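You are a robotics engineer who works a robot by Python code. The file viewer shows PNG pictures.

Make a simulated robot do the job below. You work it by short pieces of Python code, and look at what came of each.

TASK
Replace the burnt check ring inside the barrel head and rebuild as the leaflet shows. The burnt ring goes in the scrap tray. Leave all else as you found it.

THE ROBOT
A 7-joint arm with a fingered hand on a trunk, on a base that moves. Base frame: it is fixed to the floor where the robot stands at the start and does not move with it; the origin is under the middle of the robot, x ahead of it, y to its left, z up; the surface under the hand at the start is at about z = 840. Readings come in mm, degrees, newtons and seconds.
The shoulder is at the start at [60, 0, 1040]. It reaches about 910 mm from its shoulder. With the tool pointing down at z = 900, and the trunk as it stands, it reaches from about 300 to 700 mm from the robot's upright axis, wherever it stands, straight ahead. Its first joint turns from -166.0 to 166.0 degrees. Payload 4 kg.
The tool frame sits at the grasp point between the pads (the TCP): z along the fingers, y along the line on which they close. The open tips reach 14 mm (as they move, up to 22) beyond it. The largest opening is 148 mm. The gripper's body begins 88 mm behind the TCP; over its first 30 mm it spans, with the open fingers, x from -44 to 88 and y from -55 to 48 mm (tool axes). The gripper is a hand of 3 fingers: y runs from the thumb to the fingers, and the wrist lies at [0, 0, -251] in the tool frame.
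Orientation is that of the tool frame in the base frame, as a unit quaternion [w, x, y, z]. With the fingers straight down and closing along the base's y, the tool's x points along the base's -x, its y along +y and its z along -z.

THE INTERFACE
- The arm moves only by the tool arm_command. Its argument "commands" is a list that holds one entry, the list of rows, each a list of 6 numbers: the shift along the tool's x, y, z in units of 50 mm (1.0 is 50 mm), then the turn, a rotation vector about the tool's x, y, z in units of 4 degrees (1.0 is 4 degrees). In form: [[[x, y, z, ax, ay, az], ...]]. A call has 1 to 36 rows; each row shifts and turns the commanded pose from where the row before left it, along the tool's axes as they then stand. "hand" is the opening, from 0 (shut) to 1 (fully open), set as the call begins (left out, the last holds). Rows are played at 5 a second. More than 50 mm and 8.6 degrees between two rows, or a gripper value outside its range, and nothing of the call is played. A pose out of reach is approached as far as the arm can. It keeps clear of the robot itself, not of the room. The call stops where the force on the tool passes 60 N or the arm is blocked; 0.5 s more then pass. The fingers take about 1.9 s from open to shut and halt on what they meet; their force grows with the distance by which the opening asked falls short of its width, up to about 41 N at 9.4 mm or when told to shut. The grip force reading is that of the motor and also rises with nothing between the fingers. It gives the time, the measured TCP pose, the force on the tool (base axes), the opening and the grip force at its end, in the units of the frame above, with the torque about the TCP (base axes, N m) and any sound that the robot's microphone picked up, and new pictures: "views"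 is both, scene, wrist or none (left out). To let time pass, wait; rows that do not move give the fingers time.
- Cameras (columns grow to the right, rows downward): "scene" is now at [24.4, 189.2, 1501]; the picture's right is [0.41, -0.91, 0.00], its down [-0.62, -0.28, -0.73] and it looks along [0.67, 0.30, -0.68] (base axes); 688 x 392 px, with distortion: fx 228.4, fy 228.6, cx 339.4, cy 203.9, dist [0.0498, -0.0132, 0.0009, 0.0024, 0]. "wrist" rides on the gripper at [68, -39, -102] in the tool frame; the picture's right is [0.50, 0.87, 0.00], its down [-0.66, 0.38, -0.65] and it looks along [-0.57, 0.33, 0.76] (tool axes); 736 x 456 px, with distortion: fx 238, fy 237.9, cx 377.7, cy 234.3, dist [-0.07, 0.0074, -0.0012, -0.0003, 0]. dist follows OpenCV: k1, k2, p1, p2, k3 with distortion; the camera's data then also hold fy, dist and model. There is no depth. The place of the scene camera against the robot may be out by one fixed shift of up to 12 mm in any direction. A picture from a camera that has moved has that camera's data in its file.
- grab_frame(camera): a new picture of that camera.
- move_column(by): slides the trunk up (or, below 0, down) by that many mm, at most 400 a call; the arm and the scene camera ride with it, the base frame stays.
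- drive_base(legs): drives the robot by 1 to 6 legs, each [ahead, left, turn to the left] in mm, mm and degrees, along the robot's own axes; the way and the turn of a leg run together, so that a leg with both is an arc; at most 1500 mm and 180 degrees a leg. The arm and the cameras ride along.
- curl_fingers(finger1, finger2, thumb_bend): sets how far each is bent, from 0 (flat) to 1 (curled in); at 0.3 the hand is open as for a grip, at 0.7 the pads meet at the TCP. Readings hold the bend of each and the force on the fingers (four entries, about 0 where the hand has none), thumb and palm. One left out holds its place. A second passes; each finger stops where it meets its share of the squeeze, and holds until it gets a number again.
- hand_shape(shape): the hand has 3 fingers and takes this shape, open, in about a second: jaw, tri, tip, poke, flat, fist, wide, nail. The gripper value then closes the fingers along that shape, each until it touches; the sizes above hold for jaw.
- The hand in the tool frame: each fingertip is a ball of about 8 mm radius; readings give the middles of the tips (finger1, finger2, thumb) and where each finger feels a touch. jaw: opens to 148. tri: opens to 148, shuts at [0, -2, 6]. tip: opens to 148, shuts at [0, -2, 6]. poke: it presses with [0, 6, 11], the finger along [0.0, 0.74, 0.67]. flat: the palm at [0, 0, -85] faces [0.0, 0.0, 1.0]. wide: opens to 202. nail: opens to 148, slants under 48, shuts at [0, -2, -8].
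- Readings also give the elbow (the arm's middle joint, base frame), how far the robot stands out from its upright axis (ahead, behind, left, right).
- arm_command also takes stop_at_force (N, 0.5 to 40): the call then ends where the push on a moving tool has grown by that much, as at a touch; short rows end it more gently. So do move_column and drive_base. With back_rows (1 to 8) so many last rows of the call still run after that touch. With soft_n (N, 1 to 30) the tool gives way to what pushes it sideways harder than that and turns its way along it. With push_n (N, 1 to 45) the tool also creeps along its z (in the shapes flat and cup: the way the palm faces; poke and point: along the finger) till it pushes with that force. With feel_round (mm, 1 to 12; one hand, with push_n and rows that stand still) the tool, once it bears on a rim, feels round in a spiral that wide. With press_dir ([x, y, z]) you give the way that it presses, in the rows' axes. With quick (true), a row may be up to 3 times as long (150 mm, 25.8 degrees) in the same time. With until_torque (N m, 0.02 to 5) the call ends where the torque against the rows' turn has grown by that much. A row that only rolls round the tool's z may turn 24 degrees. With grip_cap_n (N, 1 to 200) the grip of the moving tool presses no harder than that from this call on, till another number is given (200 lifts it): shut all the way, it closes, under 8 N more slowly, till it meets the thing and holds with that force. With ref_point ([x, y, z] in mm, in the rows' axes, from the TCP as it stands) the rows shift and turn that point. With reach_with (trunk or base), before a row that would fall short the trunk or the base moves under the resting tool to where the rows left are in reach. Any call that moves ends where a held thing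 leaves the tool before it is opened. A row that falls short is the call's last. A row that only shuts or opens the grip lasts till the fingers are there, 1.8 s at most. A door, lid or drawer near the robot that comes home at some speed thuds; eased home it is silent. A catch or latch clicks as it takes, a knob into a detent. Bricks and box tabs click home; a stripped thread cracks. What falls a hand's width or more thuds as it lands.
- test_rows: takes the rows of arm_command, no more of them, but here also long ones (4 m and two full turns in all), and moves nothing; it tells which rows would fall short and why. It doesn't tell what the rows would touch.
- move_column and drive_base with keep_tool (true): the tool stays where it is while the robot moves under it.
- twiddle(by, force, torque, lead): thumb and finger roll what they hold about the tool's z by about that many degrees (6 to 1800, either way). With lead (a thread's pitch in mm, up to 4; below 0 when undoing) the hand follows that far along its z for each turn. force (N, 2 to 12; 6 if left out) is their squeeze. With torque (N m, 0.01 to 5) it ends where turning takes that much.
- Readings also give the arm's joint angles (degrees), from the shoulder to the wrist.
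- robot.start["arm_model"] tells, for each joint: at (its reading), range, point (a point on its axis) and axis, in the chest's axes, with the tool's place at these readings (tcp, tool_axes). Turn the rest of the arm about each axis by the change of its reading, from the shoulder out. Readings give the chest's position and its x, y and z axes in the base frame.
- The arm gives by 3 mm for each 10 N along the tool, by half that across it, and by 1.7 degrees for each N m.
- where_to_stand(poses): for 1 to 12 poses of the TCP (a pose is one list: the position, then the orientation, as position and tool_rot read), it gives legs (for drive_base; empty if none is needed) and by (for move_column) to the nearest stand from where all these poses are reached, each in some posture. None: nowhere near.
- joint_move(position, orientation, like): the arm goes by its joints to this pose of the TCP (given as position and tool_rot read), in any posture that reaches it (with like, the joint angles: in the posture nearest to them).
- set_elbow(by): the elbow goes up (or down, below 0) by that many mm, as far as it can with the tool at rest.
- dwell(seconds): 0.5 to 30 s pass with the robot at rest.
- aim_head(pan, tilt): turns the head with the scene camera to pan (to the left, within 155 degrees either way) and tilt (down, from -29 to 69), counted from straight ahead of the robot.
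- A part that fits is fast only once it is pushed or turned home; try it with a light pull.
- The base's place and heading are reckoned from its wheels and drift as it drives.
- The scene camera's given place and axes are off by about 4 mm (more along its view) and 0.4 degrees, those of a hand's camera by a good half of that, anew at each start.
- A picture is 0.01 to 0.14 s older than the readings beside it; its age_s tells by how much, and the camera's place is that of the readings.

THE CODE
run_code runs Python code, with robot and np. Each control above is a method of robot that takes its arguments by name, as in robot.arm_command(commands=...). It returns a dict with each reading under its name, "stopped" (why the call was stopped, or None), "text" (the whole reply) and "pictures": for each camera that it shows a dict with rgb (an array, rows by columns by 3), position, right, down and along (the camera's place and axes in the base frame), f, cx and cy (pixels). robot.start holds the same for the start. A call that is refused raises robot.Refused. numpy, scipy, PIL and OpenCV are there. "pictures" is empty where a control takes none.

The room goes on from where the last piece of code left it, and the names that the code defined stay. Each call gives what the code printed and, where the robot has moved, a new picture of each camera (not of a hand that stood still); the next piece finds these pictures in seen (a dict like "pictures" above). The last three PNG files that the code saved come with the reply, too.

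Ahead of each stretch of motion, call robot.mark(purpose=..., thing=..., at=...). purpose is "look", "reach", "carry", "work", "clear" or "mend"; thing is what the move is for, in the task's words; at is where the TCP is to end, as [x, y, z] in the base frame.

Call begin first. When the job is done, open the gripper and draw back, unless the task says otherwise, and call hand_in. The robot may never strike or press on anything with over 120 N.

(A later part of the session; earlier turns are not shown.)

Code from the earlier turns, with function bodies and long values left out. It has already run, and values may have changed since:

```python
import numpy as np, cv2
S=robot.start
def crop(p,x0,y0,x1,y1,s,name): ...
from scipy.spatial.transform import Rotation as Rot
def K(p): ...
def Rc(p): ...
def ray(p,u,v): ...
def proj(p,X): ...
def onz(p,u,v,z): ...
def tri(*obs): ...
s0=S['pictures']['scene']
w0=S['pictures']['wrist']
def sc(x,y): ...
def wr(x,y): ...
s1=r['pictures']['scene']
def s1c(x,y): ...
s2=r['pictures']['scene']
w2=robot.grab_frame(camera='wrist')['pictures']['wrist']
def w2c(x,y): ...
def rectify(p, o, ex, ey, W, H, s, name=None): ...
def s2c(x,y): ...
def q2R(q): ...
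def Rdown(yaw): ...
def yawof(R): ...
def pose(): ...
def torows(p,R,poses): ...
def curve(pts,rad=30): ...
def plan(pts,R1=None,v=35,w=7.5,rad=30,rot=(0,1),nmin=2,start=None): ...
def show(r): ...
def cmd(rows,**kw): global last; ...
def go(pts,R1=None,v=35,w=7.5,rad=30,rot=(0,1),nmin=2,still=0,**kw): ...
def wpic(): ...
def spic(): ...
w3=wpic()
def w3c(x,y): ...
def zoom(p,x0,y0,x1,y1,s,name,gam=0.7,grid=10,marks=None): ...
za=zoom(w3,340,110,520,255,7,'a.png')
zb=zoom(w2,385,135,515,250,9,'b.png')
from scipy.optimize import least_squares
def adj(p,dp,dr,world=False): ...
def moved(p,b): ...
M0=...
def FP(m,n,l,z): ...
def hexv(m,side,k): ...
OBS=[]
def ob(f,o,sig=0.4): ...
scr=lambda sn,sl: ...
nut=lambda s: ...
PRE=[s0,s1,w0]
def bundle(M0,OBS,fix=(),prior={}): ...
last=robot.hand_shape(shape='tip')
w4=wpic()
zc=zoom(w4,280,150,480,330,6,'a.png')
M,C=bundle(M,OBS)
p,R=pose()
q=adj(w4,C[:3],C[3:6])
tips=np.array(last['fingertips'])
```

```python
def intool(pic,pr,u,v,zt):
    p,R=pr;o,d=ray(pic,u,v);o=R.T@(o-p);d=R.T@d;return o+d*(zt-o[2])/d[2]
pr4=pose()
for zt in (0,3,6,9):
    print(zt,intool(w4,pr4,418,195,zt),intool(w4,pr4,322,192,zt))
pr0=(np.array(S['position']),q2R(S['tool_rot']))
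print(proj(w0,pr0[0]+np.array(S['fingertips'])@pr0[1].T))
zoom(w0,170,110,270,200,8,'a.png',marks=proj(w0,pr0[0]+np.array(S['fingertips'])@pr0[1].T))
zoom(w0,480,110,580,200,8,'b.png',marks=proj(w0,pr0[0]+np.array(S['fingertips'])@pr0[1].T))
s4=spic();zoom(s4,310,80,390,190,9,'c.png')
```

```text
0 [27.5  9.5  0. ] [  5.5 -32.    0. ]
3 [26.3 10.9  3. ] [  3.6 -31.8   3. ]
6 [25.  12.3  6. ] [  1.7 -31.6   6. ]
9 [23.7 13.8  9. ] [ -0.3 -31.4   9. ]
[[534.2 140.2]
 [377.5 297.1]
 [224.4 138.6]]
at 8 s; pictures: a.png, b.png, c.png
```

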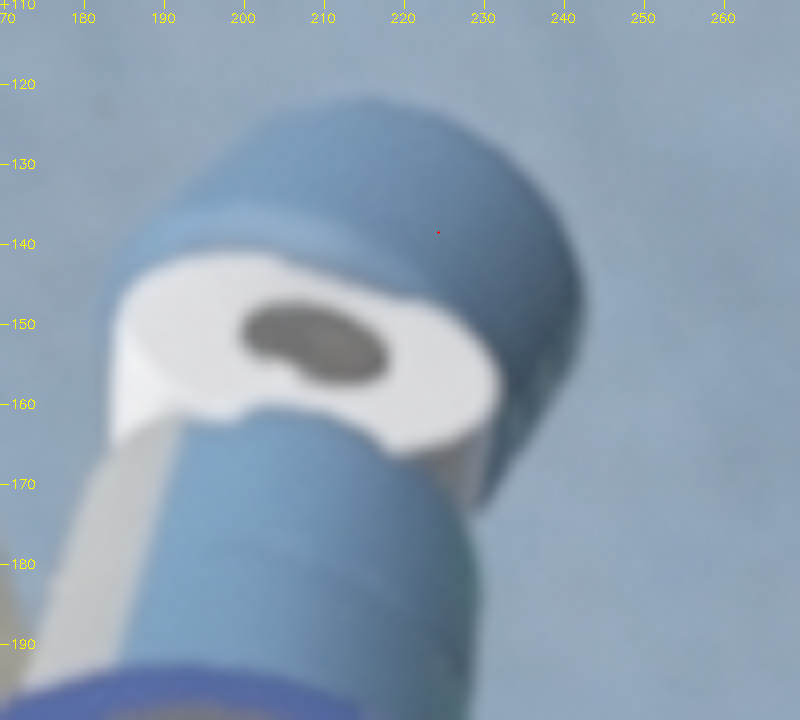

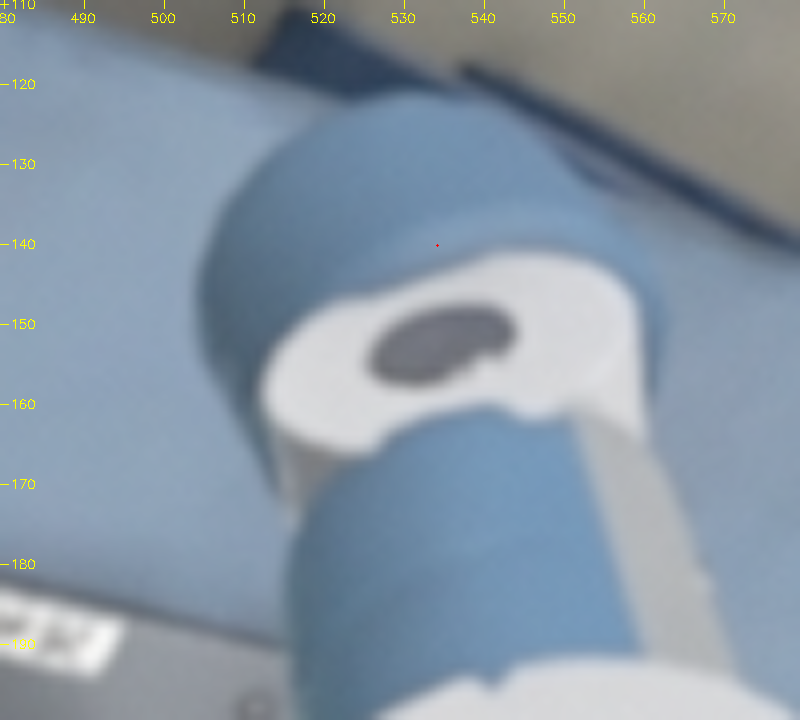

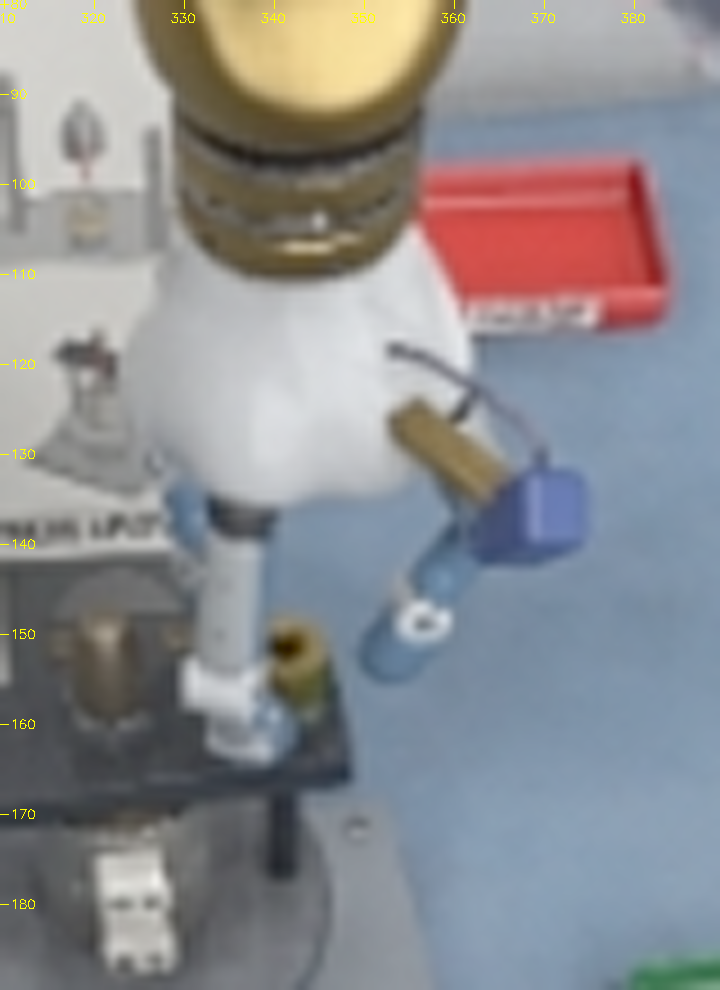

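```python
robot.mark(purpose="work",thing="right nut",at=[544.5,186.8,1019])
go([[544.5,186.8,1017.0]],Rdown(17.3),nmin=1)
print(last['fingertips'],last['finger forces'])
last=robot.twiddle(by=-360,lead=-2,force=8);print(last['text'])
w5=wpic();pr5=pose()
zc=zoom(w5,280,150,480,330,6,'a.png')
```

```text
t 8.6 pos [544.3, 186.3, 1016.2] yaw 17.2 z [-0.26, 0.19] F [0.6, -0.7, 0.1] T [-0.01, -0.01, -0.01] w 43.6 gf 0.1 stop None
    joints allow a turn about the tool's z of: [260.0, -90.0]
[[24.3, 15.0, 5.4], [-25.1, 14.8, 6.2], [-0.1, -29.1, 6.3]] [0.1, 0.0, 0.0, 0.1, 0.0, 0.0]
time_s: 35.3
position: [544.0, 184.9, 1018.1]
tool_rot: [0.003, 0.834, -0.552, -0.015]
wrist_force: [0.0, 0.4, 0.1]
torque: [-0.01, 0.02, 0.01]
width: 23.5
gripper_force: 7.9
shape: tip
bend: [0.66, 0.64, 0.63]
finger forces: [5.9, 6.5, 0.0, 0.1, 5.5, 0.0]
fingertips: [[14.3, 7.8, 5.0], [-15.8, 9.5, 5.3], [-0.7, -19.0, 4.4]]
touch: [[8.7, 7.0, 4.9], [-12.4, 5.8, 5.0], [1.0, -13.5, 4.9]]
joint angles: [14.8, 10.6, 25.6, 104.1, -3.5, 67.4, -173.3]
elbow: [281.5, 27.3, 1363.6]
trunk travel left (down, up): [-475.0, 115.0]
robot x, y, heading: [129.9, -15.8, 17.9]
stands out: [523.0, 343.0, 325.0, 292.0]
chest position: [131.5, -11.7, 1039.2]
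chest axes: [[0.952, 0.3062, -0.0001], [-0.3062, 0.952, -0.0001], [0.0001, 0.0001, 1.0]]
head pan, tilt: [-10.0, 58.0]
fingers rolled: -62.0
strokes: 3
stopped: the arm has no room for the strokes
at 35 s; pictures: scene, wrist, a.png
```

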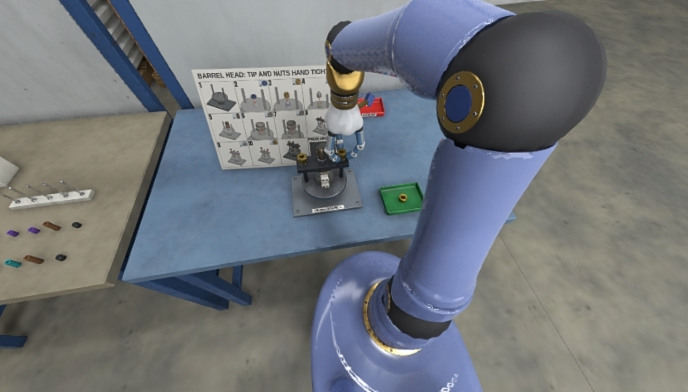

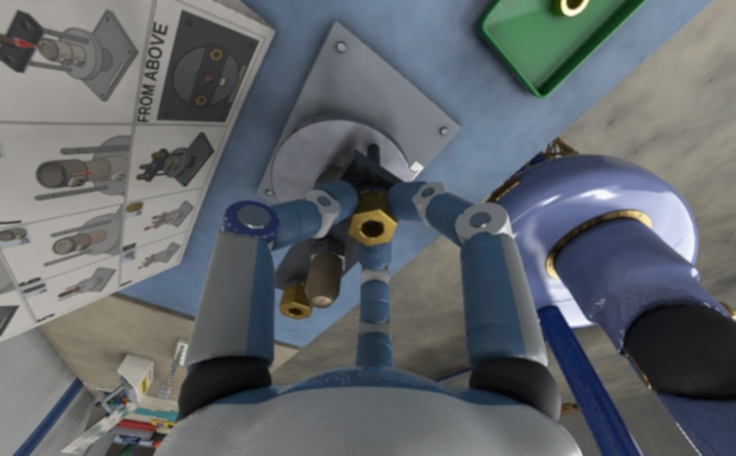

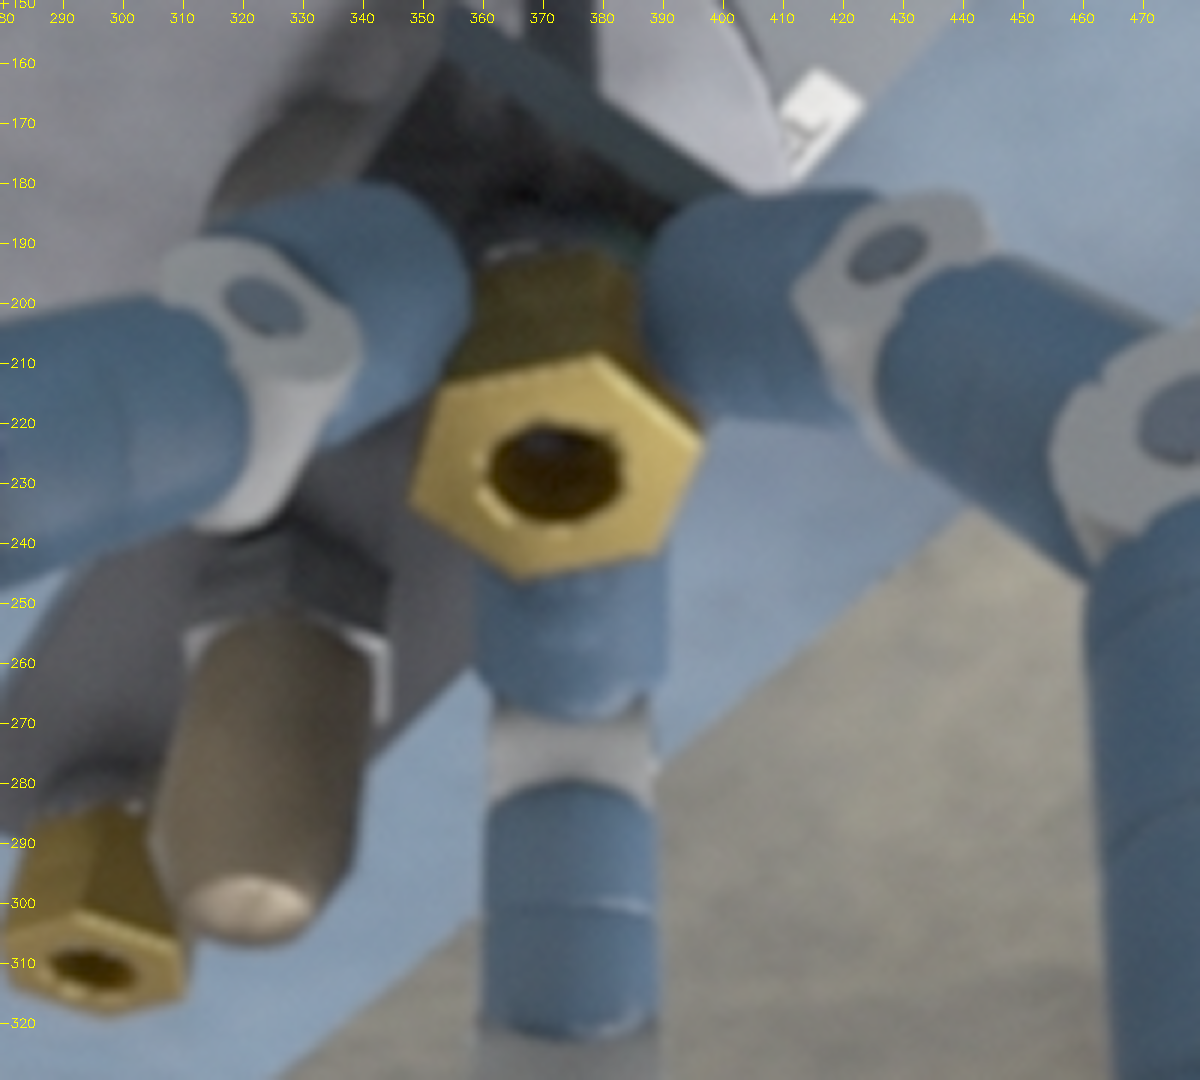

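```python
def onplane_tool(pic,pr,u,v,ax,val):
    p,R=pr;o,d=ray(pic,u,v);o=R.T@(o-p);d=R.T@d;return o+d*(val-o[ax])/d[ax]
for nm,pic,pr,pts in [('w5',w5,pr5,[(323.5,200.3),(250,216),(228,360)]),('w4',w4,pr4,[(304.5,193.5),(230,213)]),('w0',w0,pr0,[(209,152.5),(196,209)])]:
    for u,v in pts: print(nm,onplane_tool(pic,pr,u,v,0,9))
print(yawof(pr5[1]))
zd=zoom(w5,250,20,470,330,4,'a.png')
```

```text
w5 [  9.  -31.3 -15.1]
w5 [  9.  -51.8 -40.1]
w5 [  9.  -40.3 -81.9]
w4 [  9.  -39.1 -12.3]
w4 [  9.  -57.8 -39.6]
w0 [  9.  -75.5 -20.6]
w0 [  9.  -64.8 -48.2]
112.98779639211047
at 35 s; pictures: a.png
```

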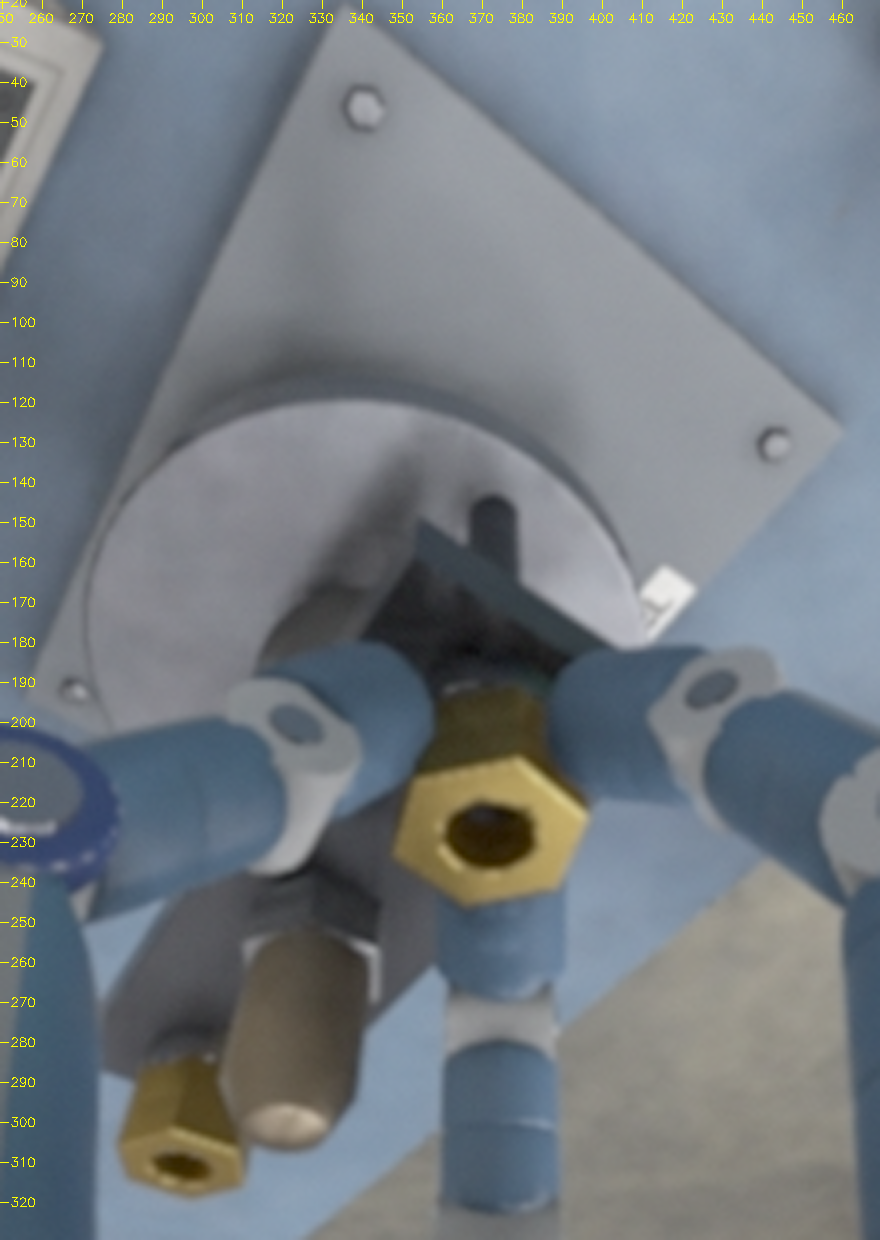

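```python
ob(scr(1,-1),zd(363,108),0.5);ob(scr(-1,-1),zd(774,444),0.5);ob(scr(1,1),zd(76,690),0.6)
ob(nut(1),zc(93,968),0.5)
ob(lambda m:FP(m,m['pw'],-m['pl'],m['zp']-m['pt']),zd(420,517),0.7);ob(lambda m:FP(m,m['pw'],-m['pl'],m['zp']),zd(416,559),0.7)
M['dzn']=0.5;M['h5']=0
def hex5(m,k):
    ang=np.radians(m['h5']+60*k-60); return FP(m,m['rn']*np.cos(ang),-m['a']+m['rn']*np.sin(ang),m['zn']+m['dzn'])
M['h5']=85
for k,v in enumerate([(407,501),(437,384),(601,353),(707,446),(663,551),(524,579)]): ob(lambda m,k=k:hex5(m,-k),zc(*v),0.5)
M,C=bundle(M,OBS)
print(nut(-1)(M),nut(1)(M))
def cal(p): return adj(p,C[:3],C[3:6]) if p['f']>235 else adj(adj(p,C[6:9],[0,0,0],True),C[9:12],C[12:15])
print(tri((cal(w5),321,299.5),(cal(w4),462.6,282),(cal(w3),445.6,220.3),(cal(w2),462,221.2)))
def circ(c,r,n=24): return np.array([[c[0]+r*np.cos(a),c[1]+r*np.sin(a),c[2]] for a in np.linspace(0,2*np.pi,n,endpoint=False)])
mk=np.vstack([circ(FP(M,0,0,z),r) for z,r in [(1004,10),(1025,10),(1035,5)]]+[circ(FP(M,0,-M['a'],M['zp']+3),14)])
zoom(w5,280,150,480,330,6,'a.png',marks=proj(cal(w5),mk));zoom(w4,280,150,480,330,6,'b.png',marks=proj(cal(w4),mk))
```

```text
{'cx': (527.1, 0.4), 'cy': (238.7, 0.5), 'th': (17.3, 0.2), 'a': (54.2, 0.3), 'zn': (1019.6, 2.7), 'zp': (993.3, 2.8), 'pl': (71.4, 0.4), 'pw': (24.0, 0.2), 'pt': (12.7, 0.7), 'rn': (14.2, 0.1), 'sl': (95.1, 0.5), 'sw': (65.1, 0.4), 'zs': (850.9, 3.1), 'hr': (0.3, 0.4), 'hl': (1.8, 0.7), 'gx': (532.0, 1.2), 'gy': (-14.2, 1.0), 'gz': (854.8, 4.0), 'dzn': (-0.1, 0.4), 'h5': (110.3, 0.6)}
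wrist [1.2, -1.17, -2.96, -0.08, 0.18, -0.12] [0.45, 1.8, 2.02, 0.11, 0.13, 0.14] scene [-2.9  4.1 -4.6 -0.9  1.2  2.2 -0.1 -0.1 -0.2] base [-2.2  2.8  0.3]
rms 0.7847548398466576 bad [(34, array([-0.9, -3.2]))]
[ 543.2  186.9 1019.6] [ 511.   290.5 1019.6]
(array([ 525.8,  240.2, 1034.5]), [1.0, 0.8, 0.6, 0.9])
at 35 s; pictures: a.png, b.png
```

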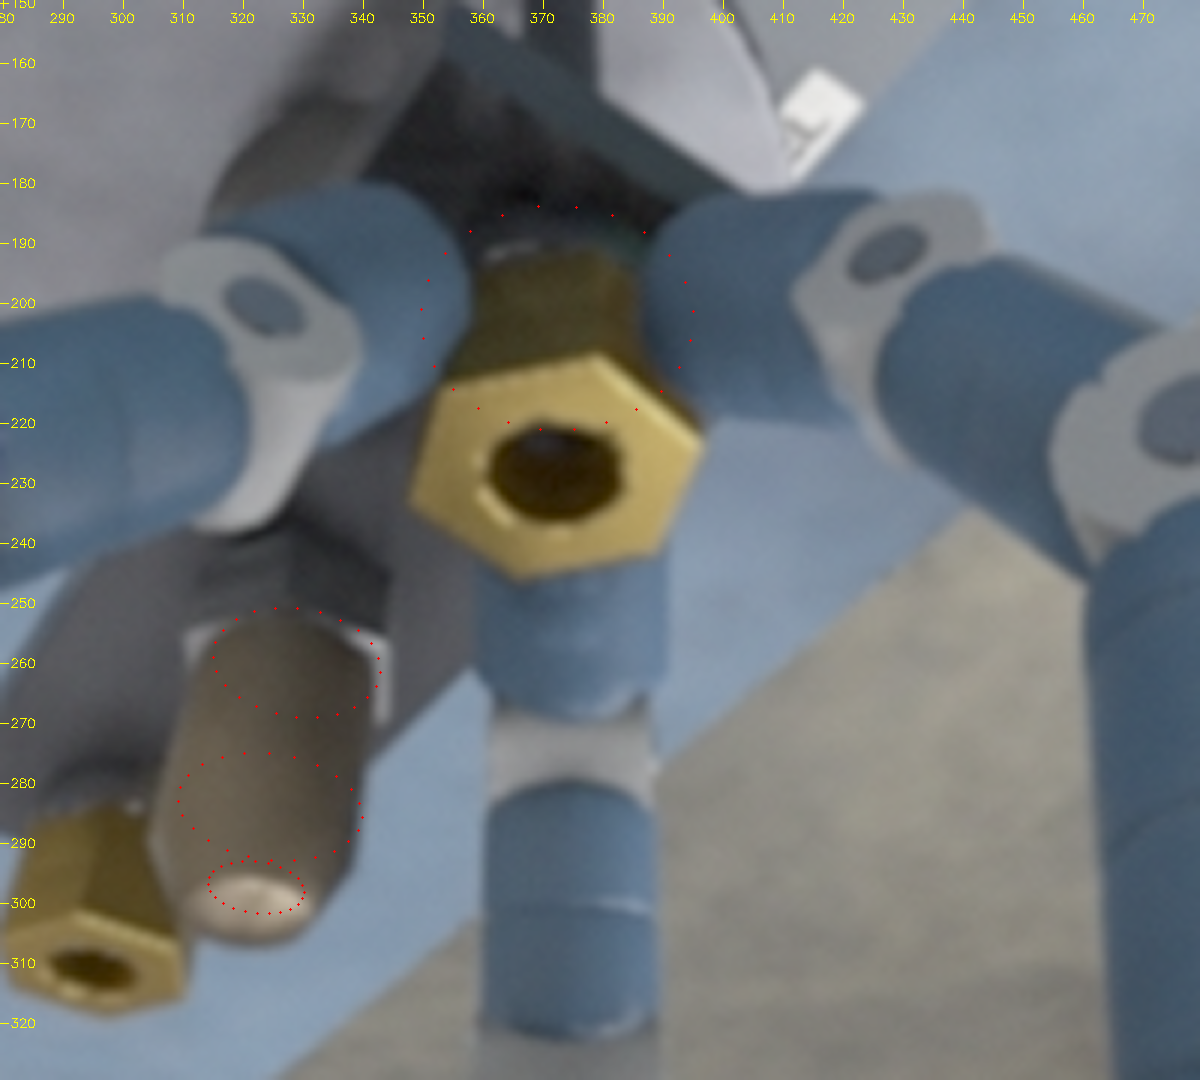

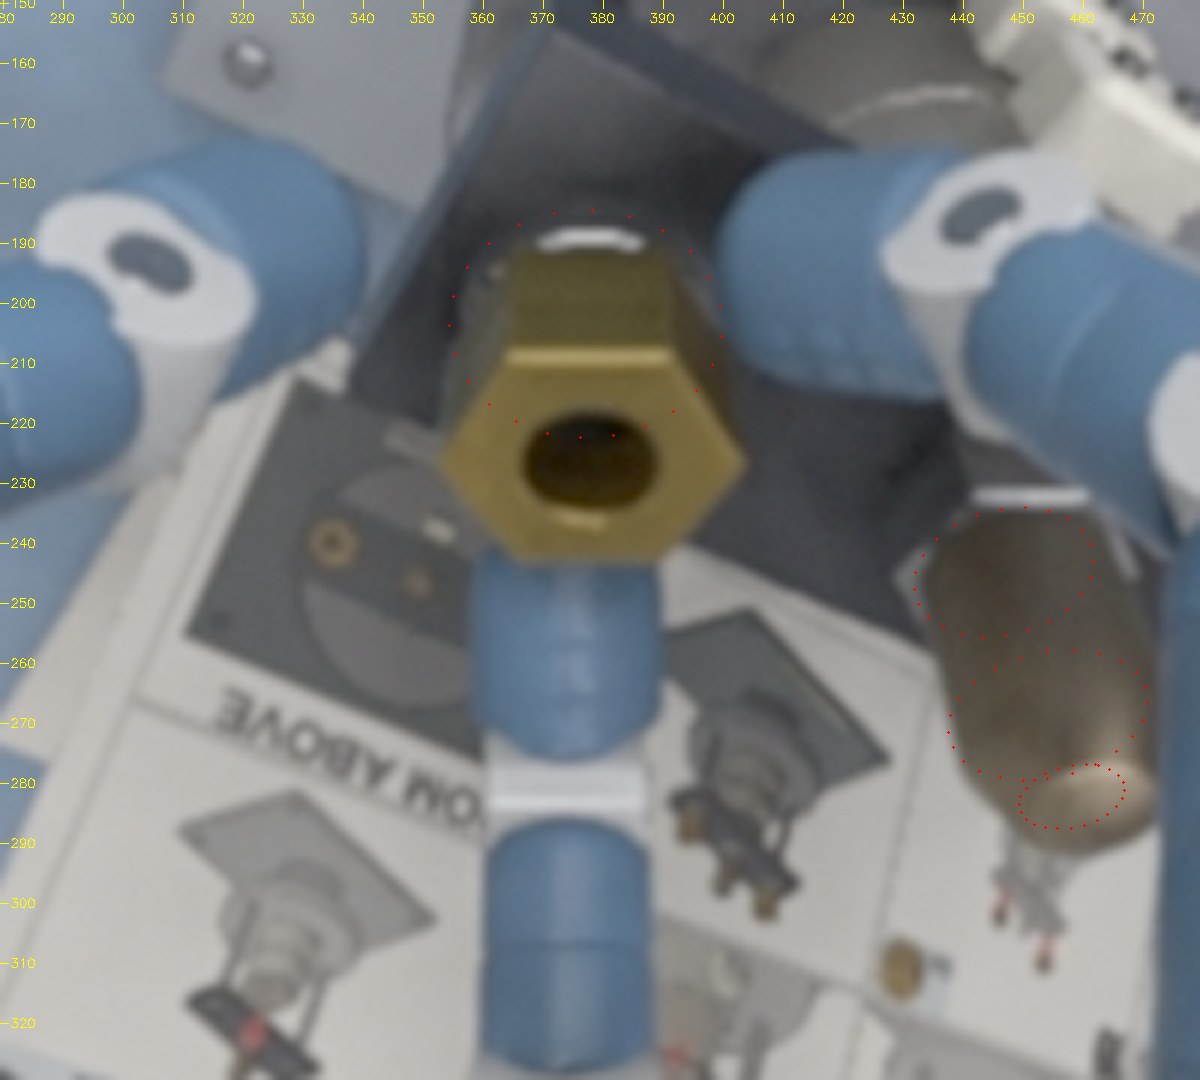

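```python
TH=17.3
NR=np.array([543.8,186.7]);NL=NR+108.3*np.array([-np.sin(np.radians(TH)),np.cos(np.radians(TH))])
def rollrows(deg,dz=0,hop=0,wmax=23.5,dxy=None):
    # deg: turn seen from above, counter-clockwise positive; dz: rise; hop: lift in between
    n=2
    while True:
        k=np.arange(n)+.5; sp=np.minimum(1,np.minimum(k,n-k)/1.5); f=sp/sp.sum()
        if abs(deg)*f.max()<=wmax: break
        n+=1
    z=np.cumsum(f)*dz
    if hop:
        h=np.ones(n)*hop;h[-1]=0;h[-2]=hop*.8;z=z+h
    dzs=np.diff(np.r_[0,z]);rows=[]
    p,R=pose();ang=0
    for fi,d in zip(f,dzs):
        sh=np.zeros(3)
        if dxy is not None: sh=(Rot.from_euler('z',ang,degrees=True).as_matrix()@R).T@np.array([dxy[0]*fi,dxy[1]*fi,0])
        rows.append([sh[0]/50,sh[1]/50,float(-d/50),0,0,float(-deg*fi/4)]);ang+=deg*fi
    return rows
Z=[0.]*6
def up(d): return [0,0,-d/50,0,0,0]
robot.mark(purpose="work",thing="right nut",at=[NR[0],NR[1],1019])
p,R=pose()
rows=[Z,up(6)]+rollrows(-243-95.7,dz=0,hop=3)
cmd(rows,hand=36/148);print(last['joint angles'],last['fingertips'])
```

```text
t 40.2 pos [544.5, 184.4, 1023.0] yaw 134.5 z [-1.45, 0.98] F [-0.1, 0.4, 0.0] T [-0.01, 0.02, -0.03] w 36.4 gf 0.0 stop None
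    joints allow a turn about the tool's z of: [10.0, -340.0]
[-9.8, 9.1, -2.4, 103.8, 2.0, 67.9, 160.2] [[22.5, 12.7, 6.2], [-21.9, 12.3, 5.8], [0.7, -24.7, 5.3]]
at 40 s; pictures: scene, wrist
```

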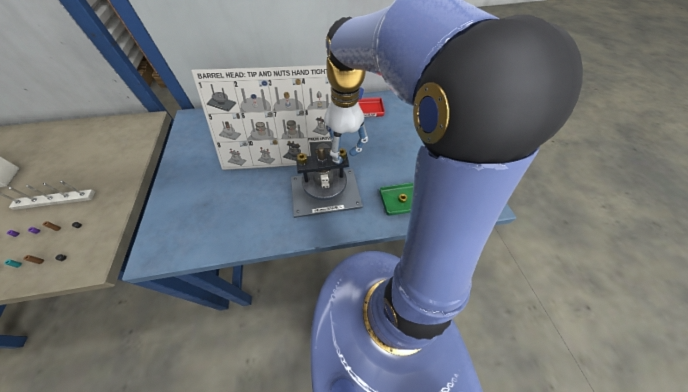

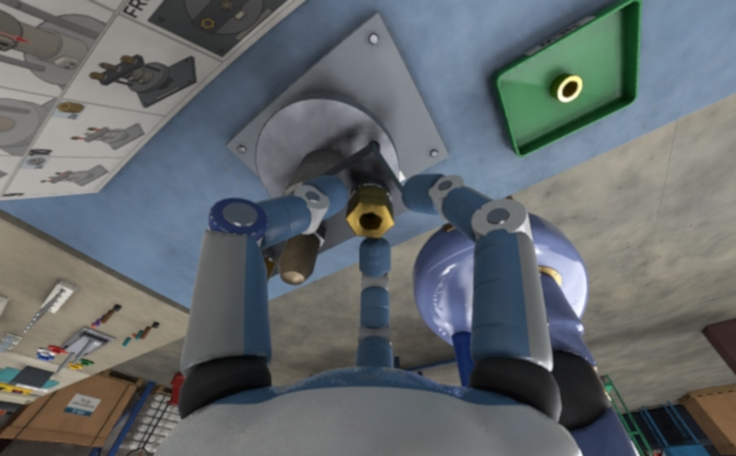

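```python
w6=wpic();pr6=pose()
go([[NR[0],NR[1],1019.0]],Rdown(TH-243),nmin=2)
cmd([Z],hand=0,grip_cap_n=12);print(last['fingertips'],last['finger forces'])
cmd(rollrows(326,dz=1.8)+[Z,Z]);print(last['fingertips'],last['finger forces'],last['joint angles'])
w7=wpic();pr7=pose()
zc=zoom(w7,300,160,450,280,8,'a.png')
```

```text
t 40.9 pos [544.0, 186.2, 1019.4] yaw 134.2 z [-0.09, -0.21] F [-1.1, -0.4, -0.4] T [0.0, 0.01, 0.0] w 36.4 gf 0.0 stop None
    joints allow a turn about the tool's z of: [10.0, -340.0]
t 42.2 pos [543.8, 185.9, 1018.9] yaw 134.2 z [-0.09, -0.21] F [-0.6, -1.5, 0.0] T [-0.03, -0.01, -0.03] w 21.5 gf 8.6 stop None
    mean force: [0.12, -0.29, 0.16]
    touch: [[9.9, 6.1, 5.7], [-9.6, 6.9, 4.3], [-1.1, -11.7, 5.2]]
    joints allow a turn about the tool's z of: [10.0, -340.0]
[[14.5, 9.0, 5.8], [-14.9, 8.0, 4.8], [-0.1, -18.0, 5.2]] [8.8, 8.5, 0.0, 0.0, 8.3, 0.0]
t 46.3 pos [543.5, 186.3, 1020.8] yaw 100.3 z [0.03, -0.32] F [-0.9, -0.1, -0.6] T [0.01, 0.02, -0.01] w 21.8 gf 11.7 stop None
    mean force: [-0.99, -0.72, -0.34]
    touch: [[11.2, 5.0, 6.9], [-9.6, 7.9, 4.6], [-0.4, -11.9, 4.6]]
    joints allow a turn about the tool's z of: [330.0, -10.0]
[[15.4, 8.5, 5.6], [-14.9, 8.0, 4.8], [-0.1, -18.0, 5.2]] [11.6, 9.4, 0.0, 0.1, 10.0, 0.0] [17.2, 10.0, 29.4, 104.6, -5.5, 66.9, -158.4]
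at 46 s; pictures: scene, wrist, a.png
```

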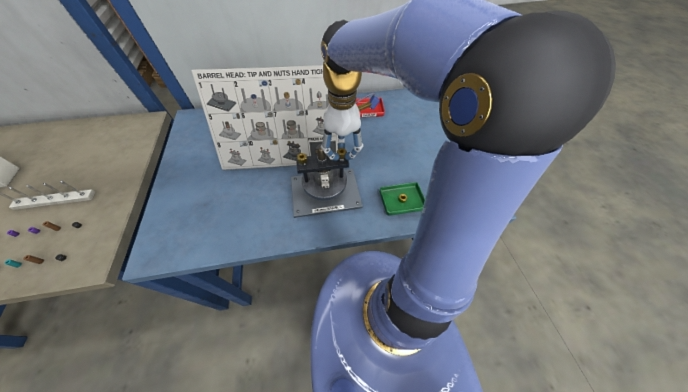

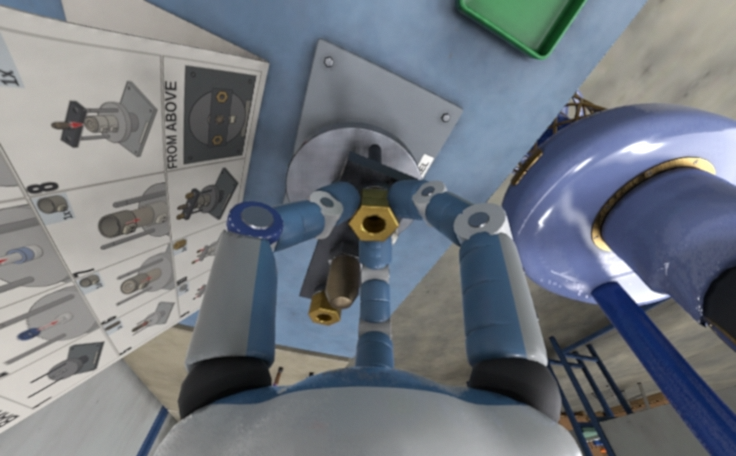

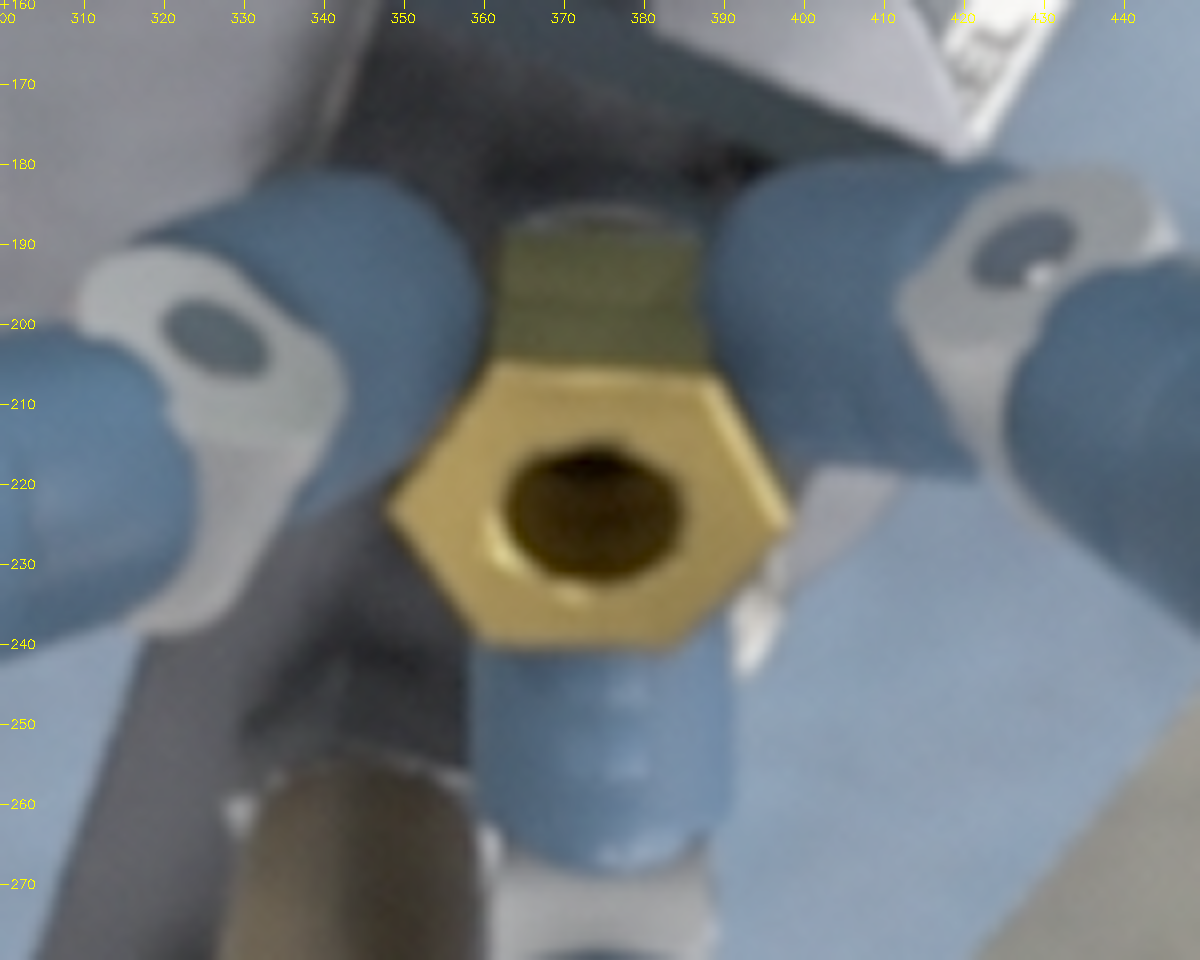

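```python
def z_on_axis(pic,u,v,xy):
    o,d=ray(cal(pic),u,v);t=(np.array(xy)-o[:2])@d[:2]/(d[:2]@d[:2]);X=o+t*d
    return round(X[2],1),round(float(np.linalg.norm(X[:2]-xy)),1)
A=nut(-1)(M)[:2]
print(z_on_axis(w7,*zc(588,514)[1:],A),z_on_axis(w5,372.2,227.3,A),z_on_axis(w4,378.4,226.5,A))
def stroke_undo(deg=300,pitch=2.0,opening=36,hop=8,pull=1.2,cap=12,extra=0):
    rows=[Z,up(hop*.6)]+rollrows(-deg,dz=-hop*.6-extra,hop=hop*.6)
    cmd(rows,hand=opening/148)
    cmd([Z],hand=0,grip_cap_n=cap)
    cmd(rollrows(deg,dz=pitch*deg/360+pull)+[Z,Z])
stroke_undo()
w8=wpic();zc=zoom(w8,300,160,450,280,8,'a.png')
```

```text
(np.float64(1019.2), 1.3) (np.float64(1018.6), 0.1) (np.float64(1017.7), 0.8)
t 50.9 pos [543.8, 186.0, 1022.2] yaw 160.4 z [-0.11, 0.02] F [-0.3, 0.4, -0.7] T [0.01, -0.02, -0.02] w 34.9 gf 0.1 stop None
    joints allow a turn about the tool's z of: [30.0, -310.0]
t 52.1 pos [543.4, 186.2, 1021.3] yaw 160.5 z [-0.13, -0.09] F [0.0, -1.6, -0.1] T [-0.02, -0.02, -0.03] w 19.8 gf 8.3 stop None
    mean force: [0.21, -0.38, 0.2]
    touch: [[10.1, 5.7, 5.9], [-9.9, 6.1, 6.0], [0.8, -11.6, 6.5]]
    joints allow a turn about the tool's z of: [30.0, -310.0]
t 55.6 pos [543.2, 187.0, 1023.1] yaw 100.6 z [0.01, -0.16] F [-1.5, 1.8, -2.3] T [-0.02, 0.03, 0.0] w 20.2 gf 12.3 stop None
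    mean force: [-0.65, 1.87, -2.77]
    touch: [[11.5, 6.1, 5.8], [-9.5, 6.0, 6.5], [0.1, -11.1, 4.8]]
    joints allow a turn about the tool's z of: [330.0, -10.0]
at 56 s; pictures: scene, wrist, a.png
```

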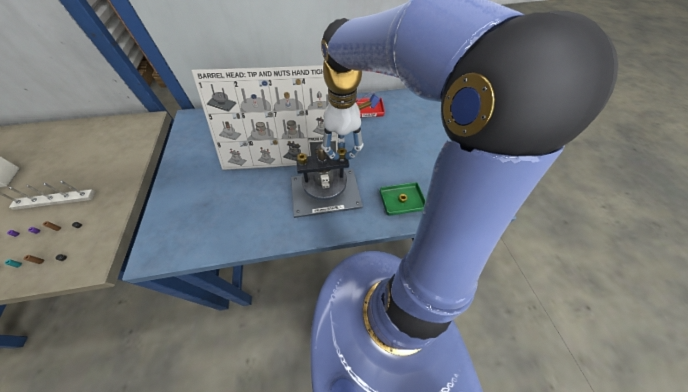

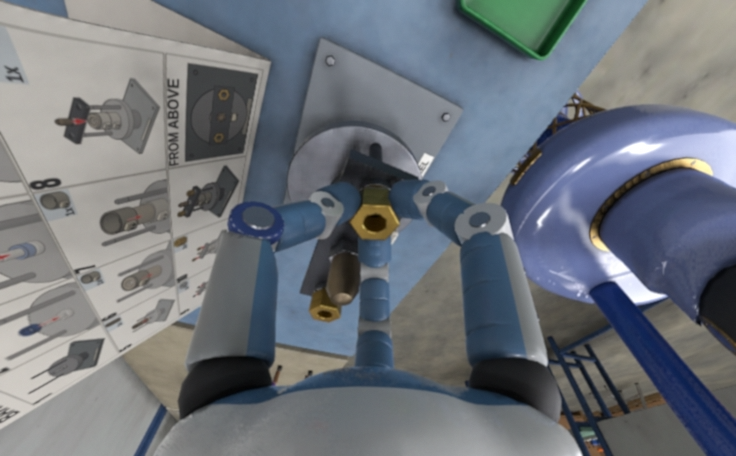

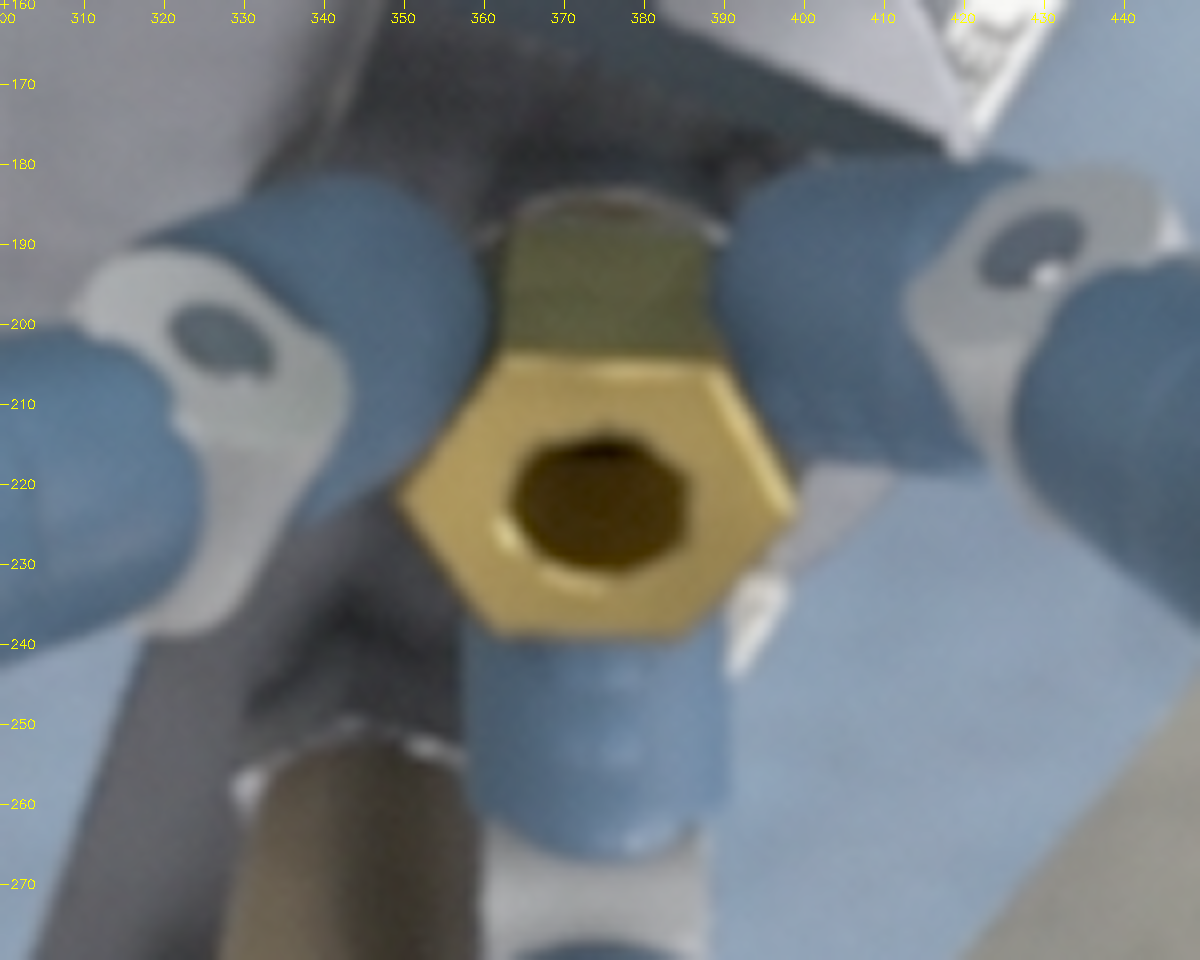

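```python
def meanF(r=None):
    r=r or last
    return np.array(r.get('mean force',r['wrist_force']),float)
tot=50+326+300
ex=2.8
for i in range(3):
    stroke_undo(pitch=1.75,pull=1.4,extra=ex);tot+=300;ex=1.4
    print('TOTAL',tot,meanF())
    if meanF()[2]>-1.3 or last['stopped']: break
w8=wpic();zc=zoom(w8,300,160,450,280,8,'a.png')
```

```text
t 60.4 pos [543.7, 185.5, 1020.1] yaw 160.3 z [0.11, -0.02] F [-0.1, 0.1, 0.0] T [-0.03, 0.0, 0.01] w 36.1 gf 0.1 stop None
    joints allow a turn about the tool's z of: [30.0, -310.0]
t 61.6 pos [543.0, 184.7, 1020.6] yaw 160.7 z [-0.13, -0.09] F [0.0, 0.4, 0.1] T [0.02, -0.01, 0.02] w 21.2 gf 11.6 stop None
    mean force: [-0.09, 0.4, 0.36]
    touch: [[10.0, 4.9, 5.2], [-9.3, 5.9, 6.5], [-0.2, -13.2, 5.7]]
    joints allow a turn about the tool's z of: [30.0, -310.0]
t 65.1 pos [542.5, 187.3, 1022.0] yaw 100.4 z [-0.06, -0.25] F [-1.2, -2.7, -2.7] T [0.01, 0.01, -0.07] w 21.1 gf 12.0 stop None
    mean force: [-1.64, -2.45, -3.05]
    touch: [[11.1, 5.4, 5.7], [-9.3, 5.6, 6.4], [0.3, -12.8, 5.0]]
    joints allow a turn about the tool's z of: [330.0, -70.0]
TOTAL 976 [-1.6 -2.5 -3. ]
t 70.2 pos [543.5, 187.2, 1020.0] yaw 160.4 z [0.0, -0.0] F [0.2, -0.1, 0.4] T [-0.04, 0.02, 0.02] w 36.4 gf 0.1 stop None
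    joints allow a turn about the tool's z of: [30.0, -360.0]
t 71.6 pos [543.4, 187.0, 1019.7] yaw 160.7 z [-0.02, -0.11] F [-0.2, -1.0, -0.7] T [-0.02, 0.0, -0.01] w 21.1 gf 8.5 stop None
    mean force: [0.36, -0.15, 0.04]
    touch: [[10.7, 5.3, 5.9], [-10.6, 6.1, 5.9], [1.3, -12.5, 5.3]]
    joints allow a turn about the tool's z of: [30.0, -360.0]
t 75.1 pos [543.8, 186.2, 1022.8] yaw 100.6 z [-0.06, -0.25] F [-1.0, 1.0, 0.2] T [0.01, -0.01, -0.02] w 21.4 gf 12.3 stop None
    mean force: [-0.58, -0.03, -0.51]
    touch: [[11.6, 5.8, 4.4], [-10.0, 5.6, 4.7], [-0.4, -11.8, 5.1]]
    joints allow a turn about the tool's z of: [330.0, -70.0]
TOTAL 1276 [-0.6 -0.  -0.5]
at 75 s; pictures: scene, wrist, a.png
```

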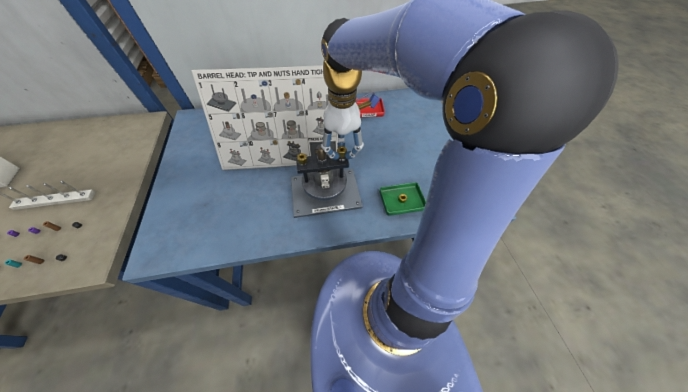

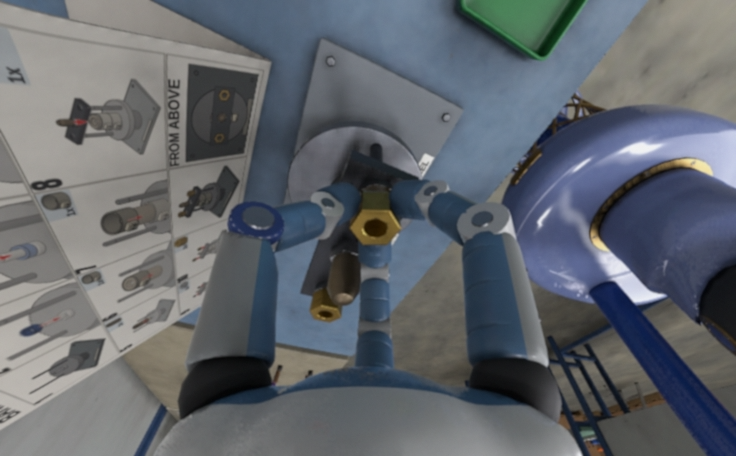

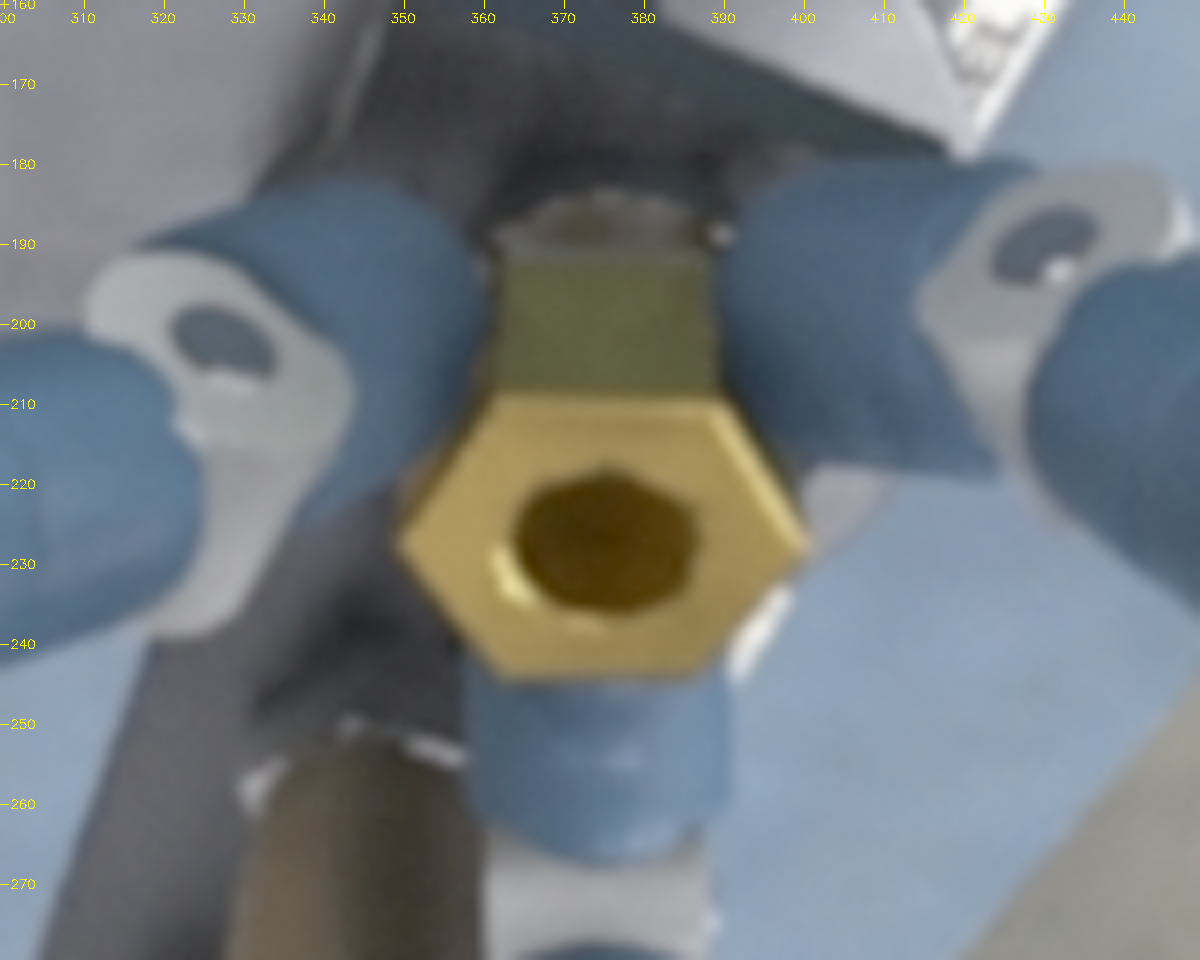

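```python
CEN=(NR+NL)/2
def F(n,l,z=None):
    t=np.radians(TH);xy=CEN+n*np.array([np.cos(t),np.sin(t)])+l*np.array([-np.sin(t),np.cos(t)])
    return xy if z is None else np.r_[xy,z]
def toF(X):
    t=np.radians(TH);d=np.array(X[:2])-CEN
    return np.r_[d@[np.cos(t),np.sin(t)],d@[-np.sin(t),np.cos(t)],X[2:]]
def yrel():
    y=yawof(pose()[1])-TH;g=-(last['joint angles'][6]+78)
    return y+360*np.round((g-y)/360)
def mvrows(pts,yaw=None,v=40,w=20,rad=30,rot=(0,1),nmin=2,ramp=2.5):
    p,R=pose();y0=yrel()
    if yaw is None: yaw=y0
    out,s=curve([p]+list(pts),rad);L=s[-1];n=max(nmin,int(np.ceil(L/v)))
    while True:
        k=np.arange(n)+.5; sp=np.minimum(1,np.minimum(k,n-k)/ramp); u=np.cumsum(sp)/sp.sum()
        f=np.clip((u-rot[0])/(rot[1]-rot[0]),0,1);df=np.diff(np.r_[0,f])*abs(yaw-y0)
        if np.diff(np.r_[0,u]).max()*L<=v and df.max()<=w and df[0]<7: break
        n+=1
    poses=[(np.array([np.interp(ui*L,s,out[:,j]) for j in range(3)]) if L>1e-6 else p,Rdown(TH+y0+(yaw-y0)*fi)) for ui,fi in zip(u,f)]
    rows=torows(p,R,poses)
    for r_ in rows[1:]: r_[3]=r_[4]=0.
    return rows
def mv(pts,yaw=None,v=40,w=20,rad=30,rot=(0,1),nmin=2,still=0,pre=0,ramp=2.5,**kw):
    return cmd([Z]*pre+mvrows(pts,yaw,v,w,rad,rot,nmin,ramp)+[Z]*still,**kw)
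def show(r):
    R=q2R(r['tool_rot'])
    print('t',r['time_s'],'pos',r['position'],'F-frame',toF(np.array(r['position']))[:2],'yaw %.1f'%yrel(),'tilt',np.round(np.degrees(R[:2,2]),1).tolist(),'F',r.get('mean force',r['wrist_force']),'T',r['torque'],'w',r['width'],'gf',r['gripper_force'],'stop',r['stopped'])
    for l in r['text'].split('\n'):
        if l.split(':')[0] not in ('time_s','position','tool_rot','wrist_force','torque','width','gripper_force','shape','bend','finger forces','fingertips','joint angles','elbow','trunk travel left (down, up)','robot x, y, heading','stands out','chest position','chest axes','head pan, tilt','mean force',"joints allow a turn about the tool's z of"): print('   ',l)
PARK={'nutR':F(45,-190)}
robot.mark(purpose="carry",thing="right nut",at=[*PARK['nutR'],859])
cmd([up(3),up(4),up(5),up(5)],stop_at_force=5)
w9=wpic();pr9=pose();zc=zoom(w9,300,130,450,280,7,'a.png')
```

```text
t 76.5 pos [542.4, 186.9, 1042.1] F-frame [ -1.3 -53.5] yaw 83.1 tilt [0.0, -0.2] F [-0.2, -0.3, -0.6] T [0.0, -0.02, 0.0] w 21.5 gf 12.0 stop None
    touch: [[11.2, 5.2, 5.4], [-10.4, 6.6, 5.4], [-0.2, -12.1, 5.1]]
at 76 s; pictures: scene, wrist, a.png
```

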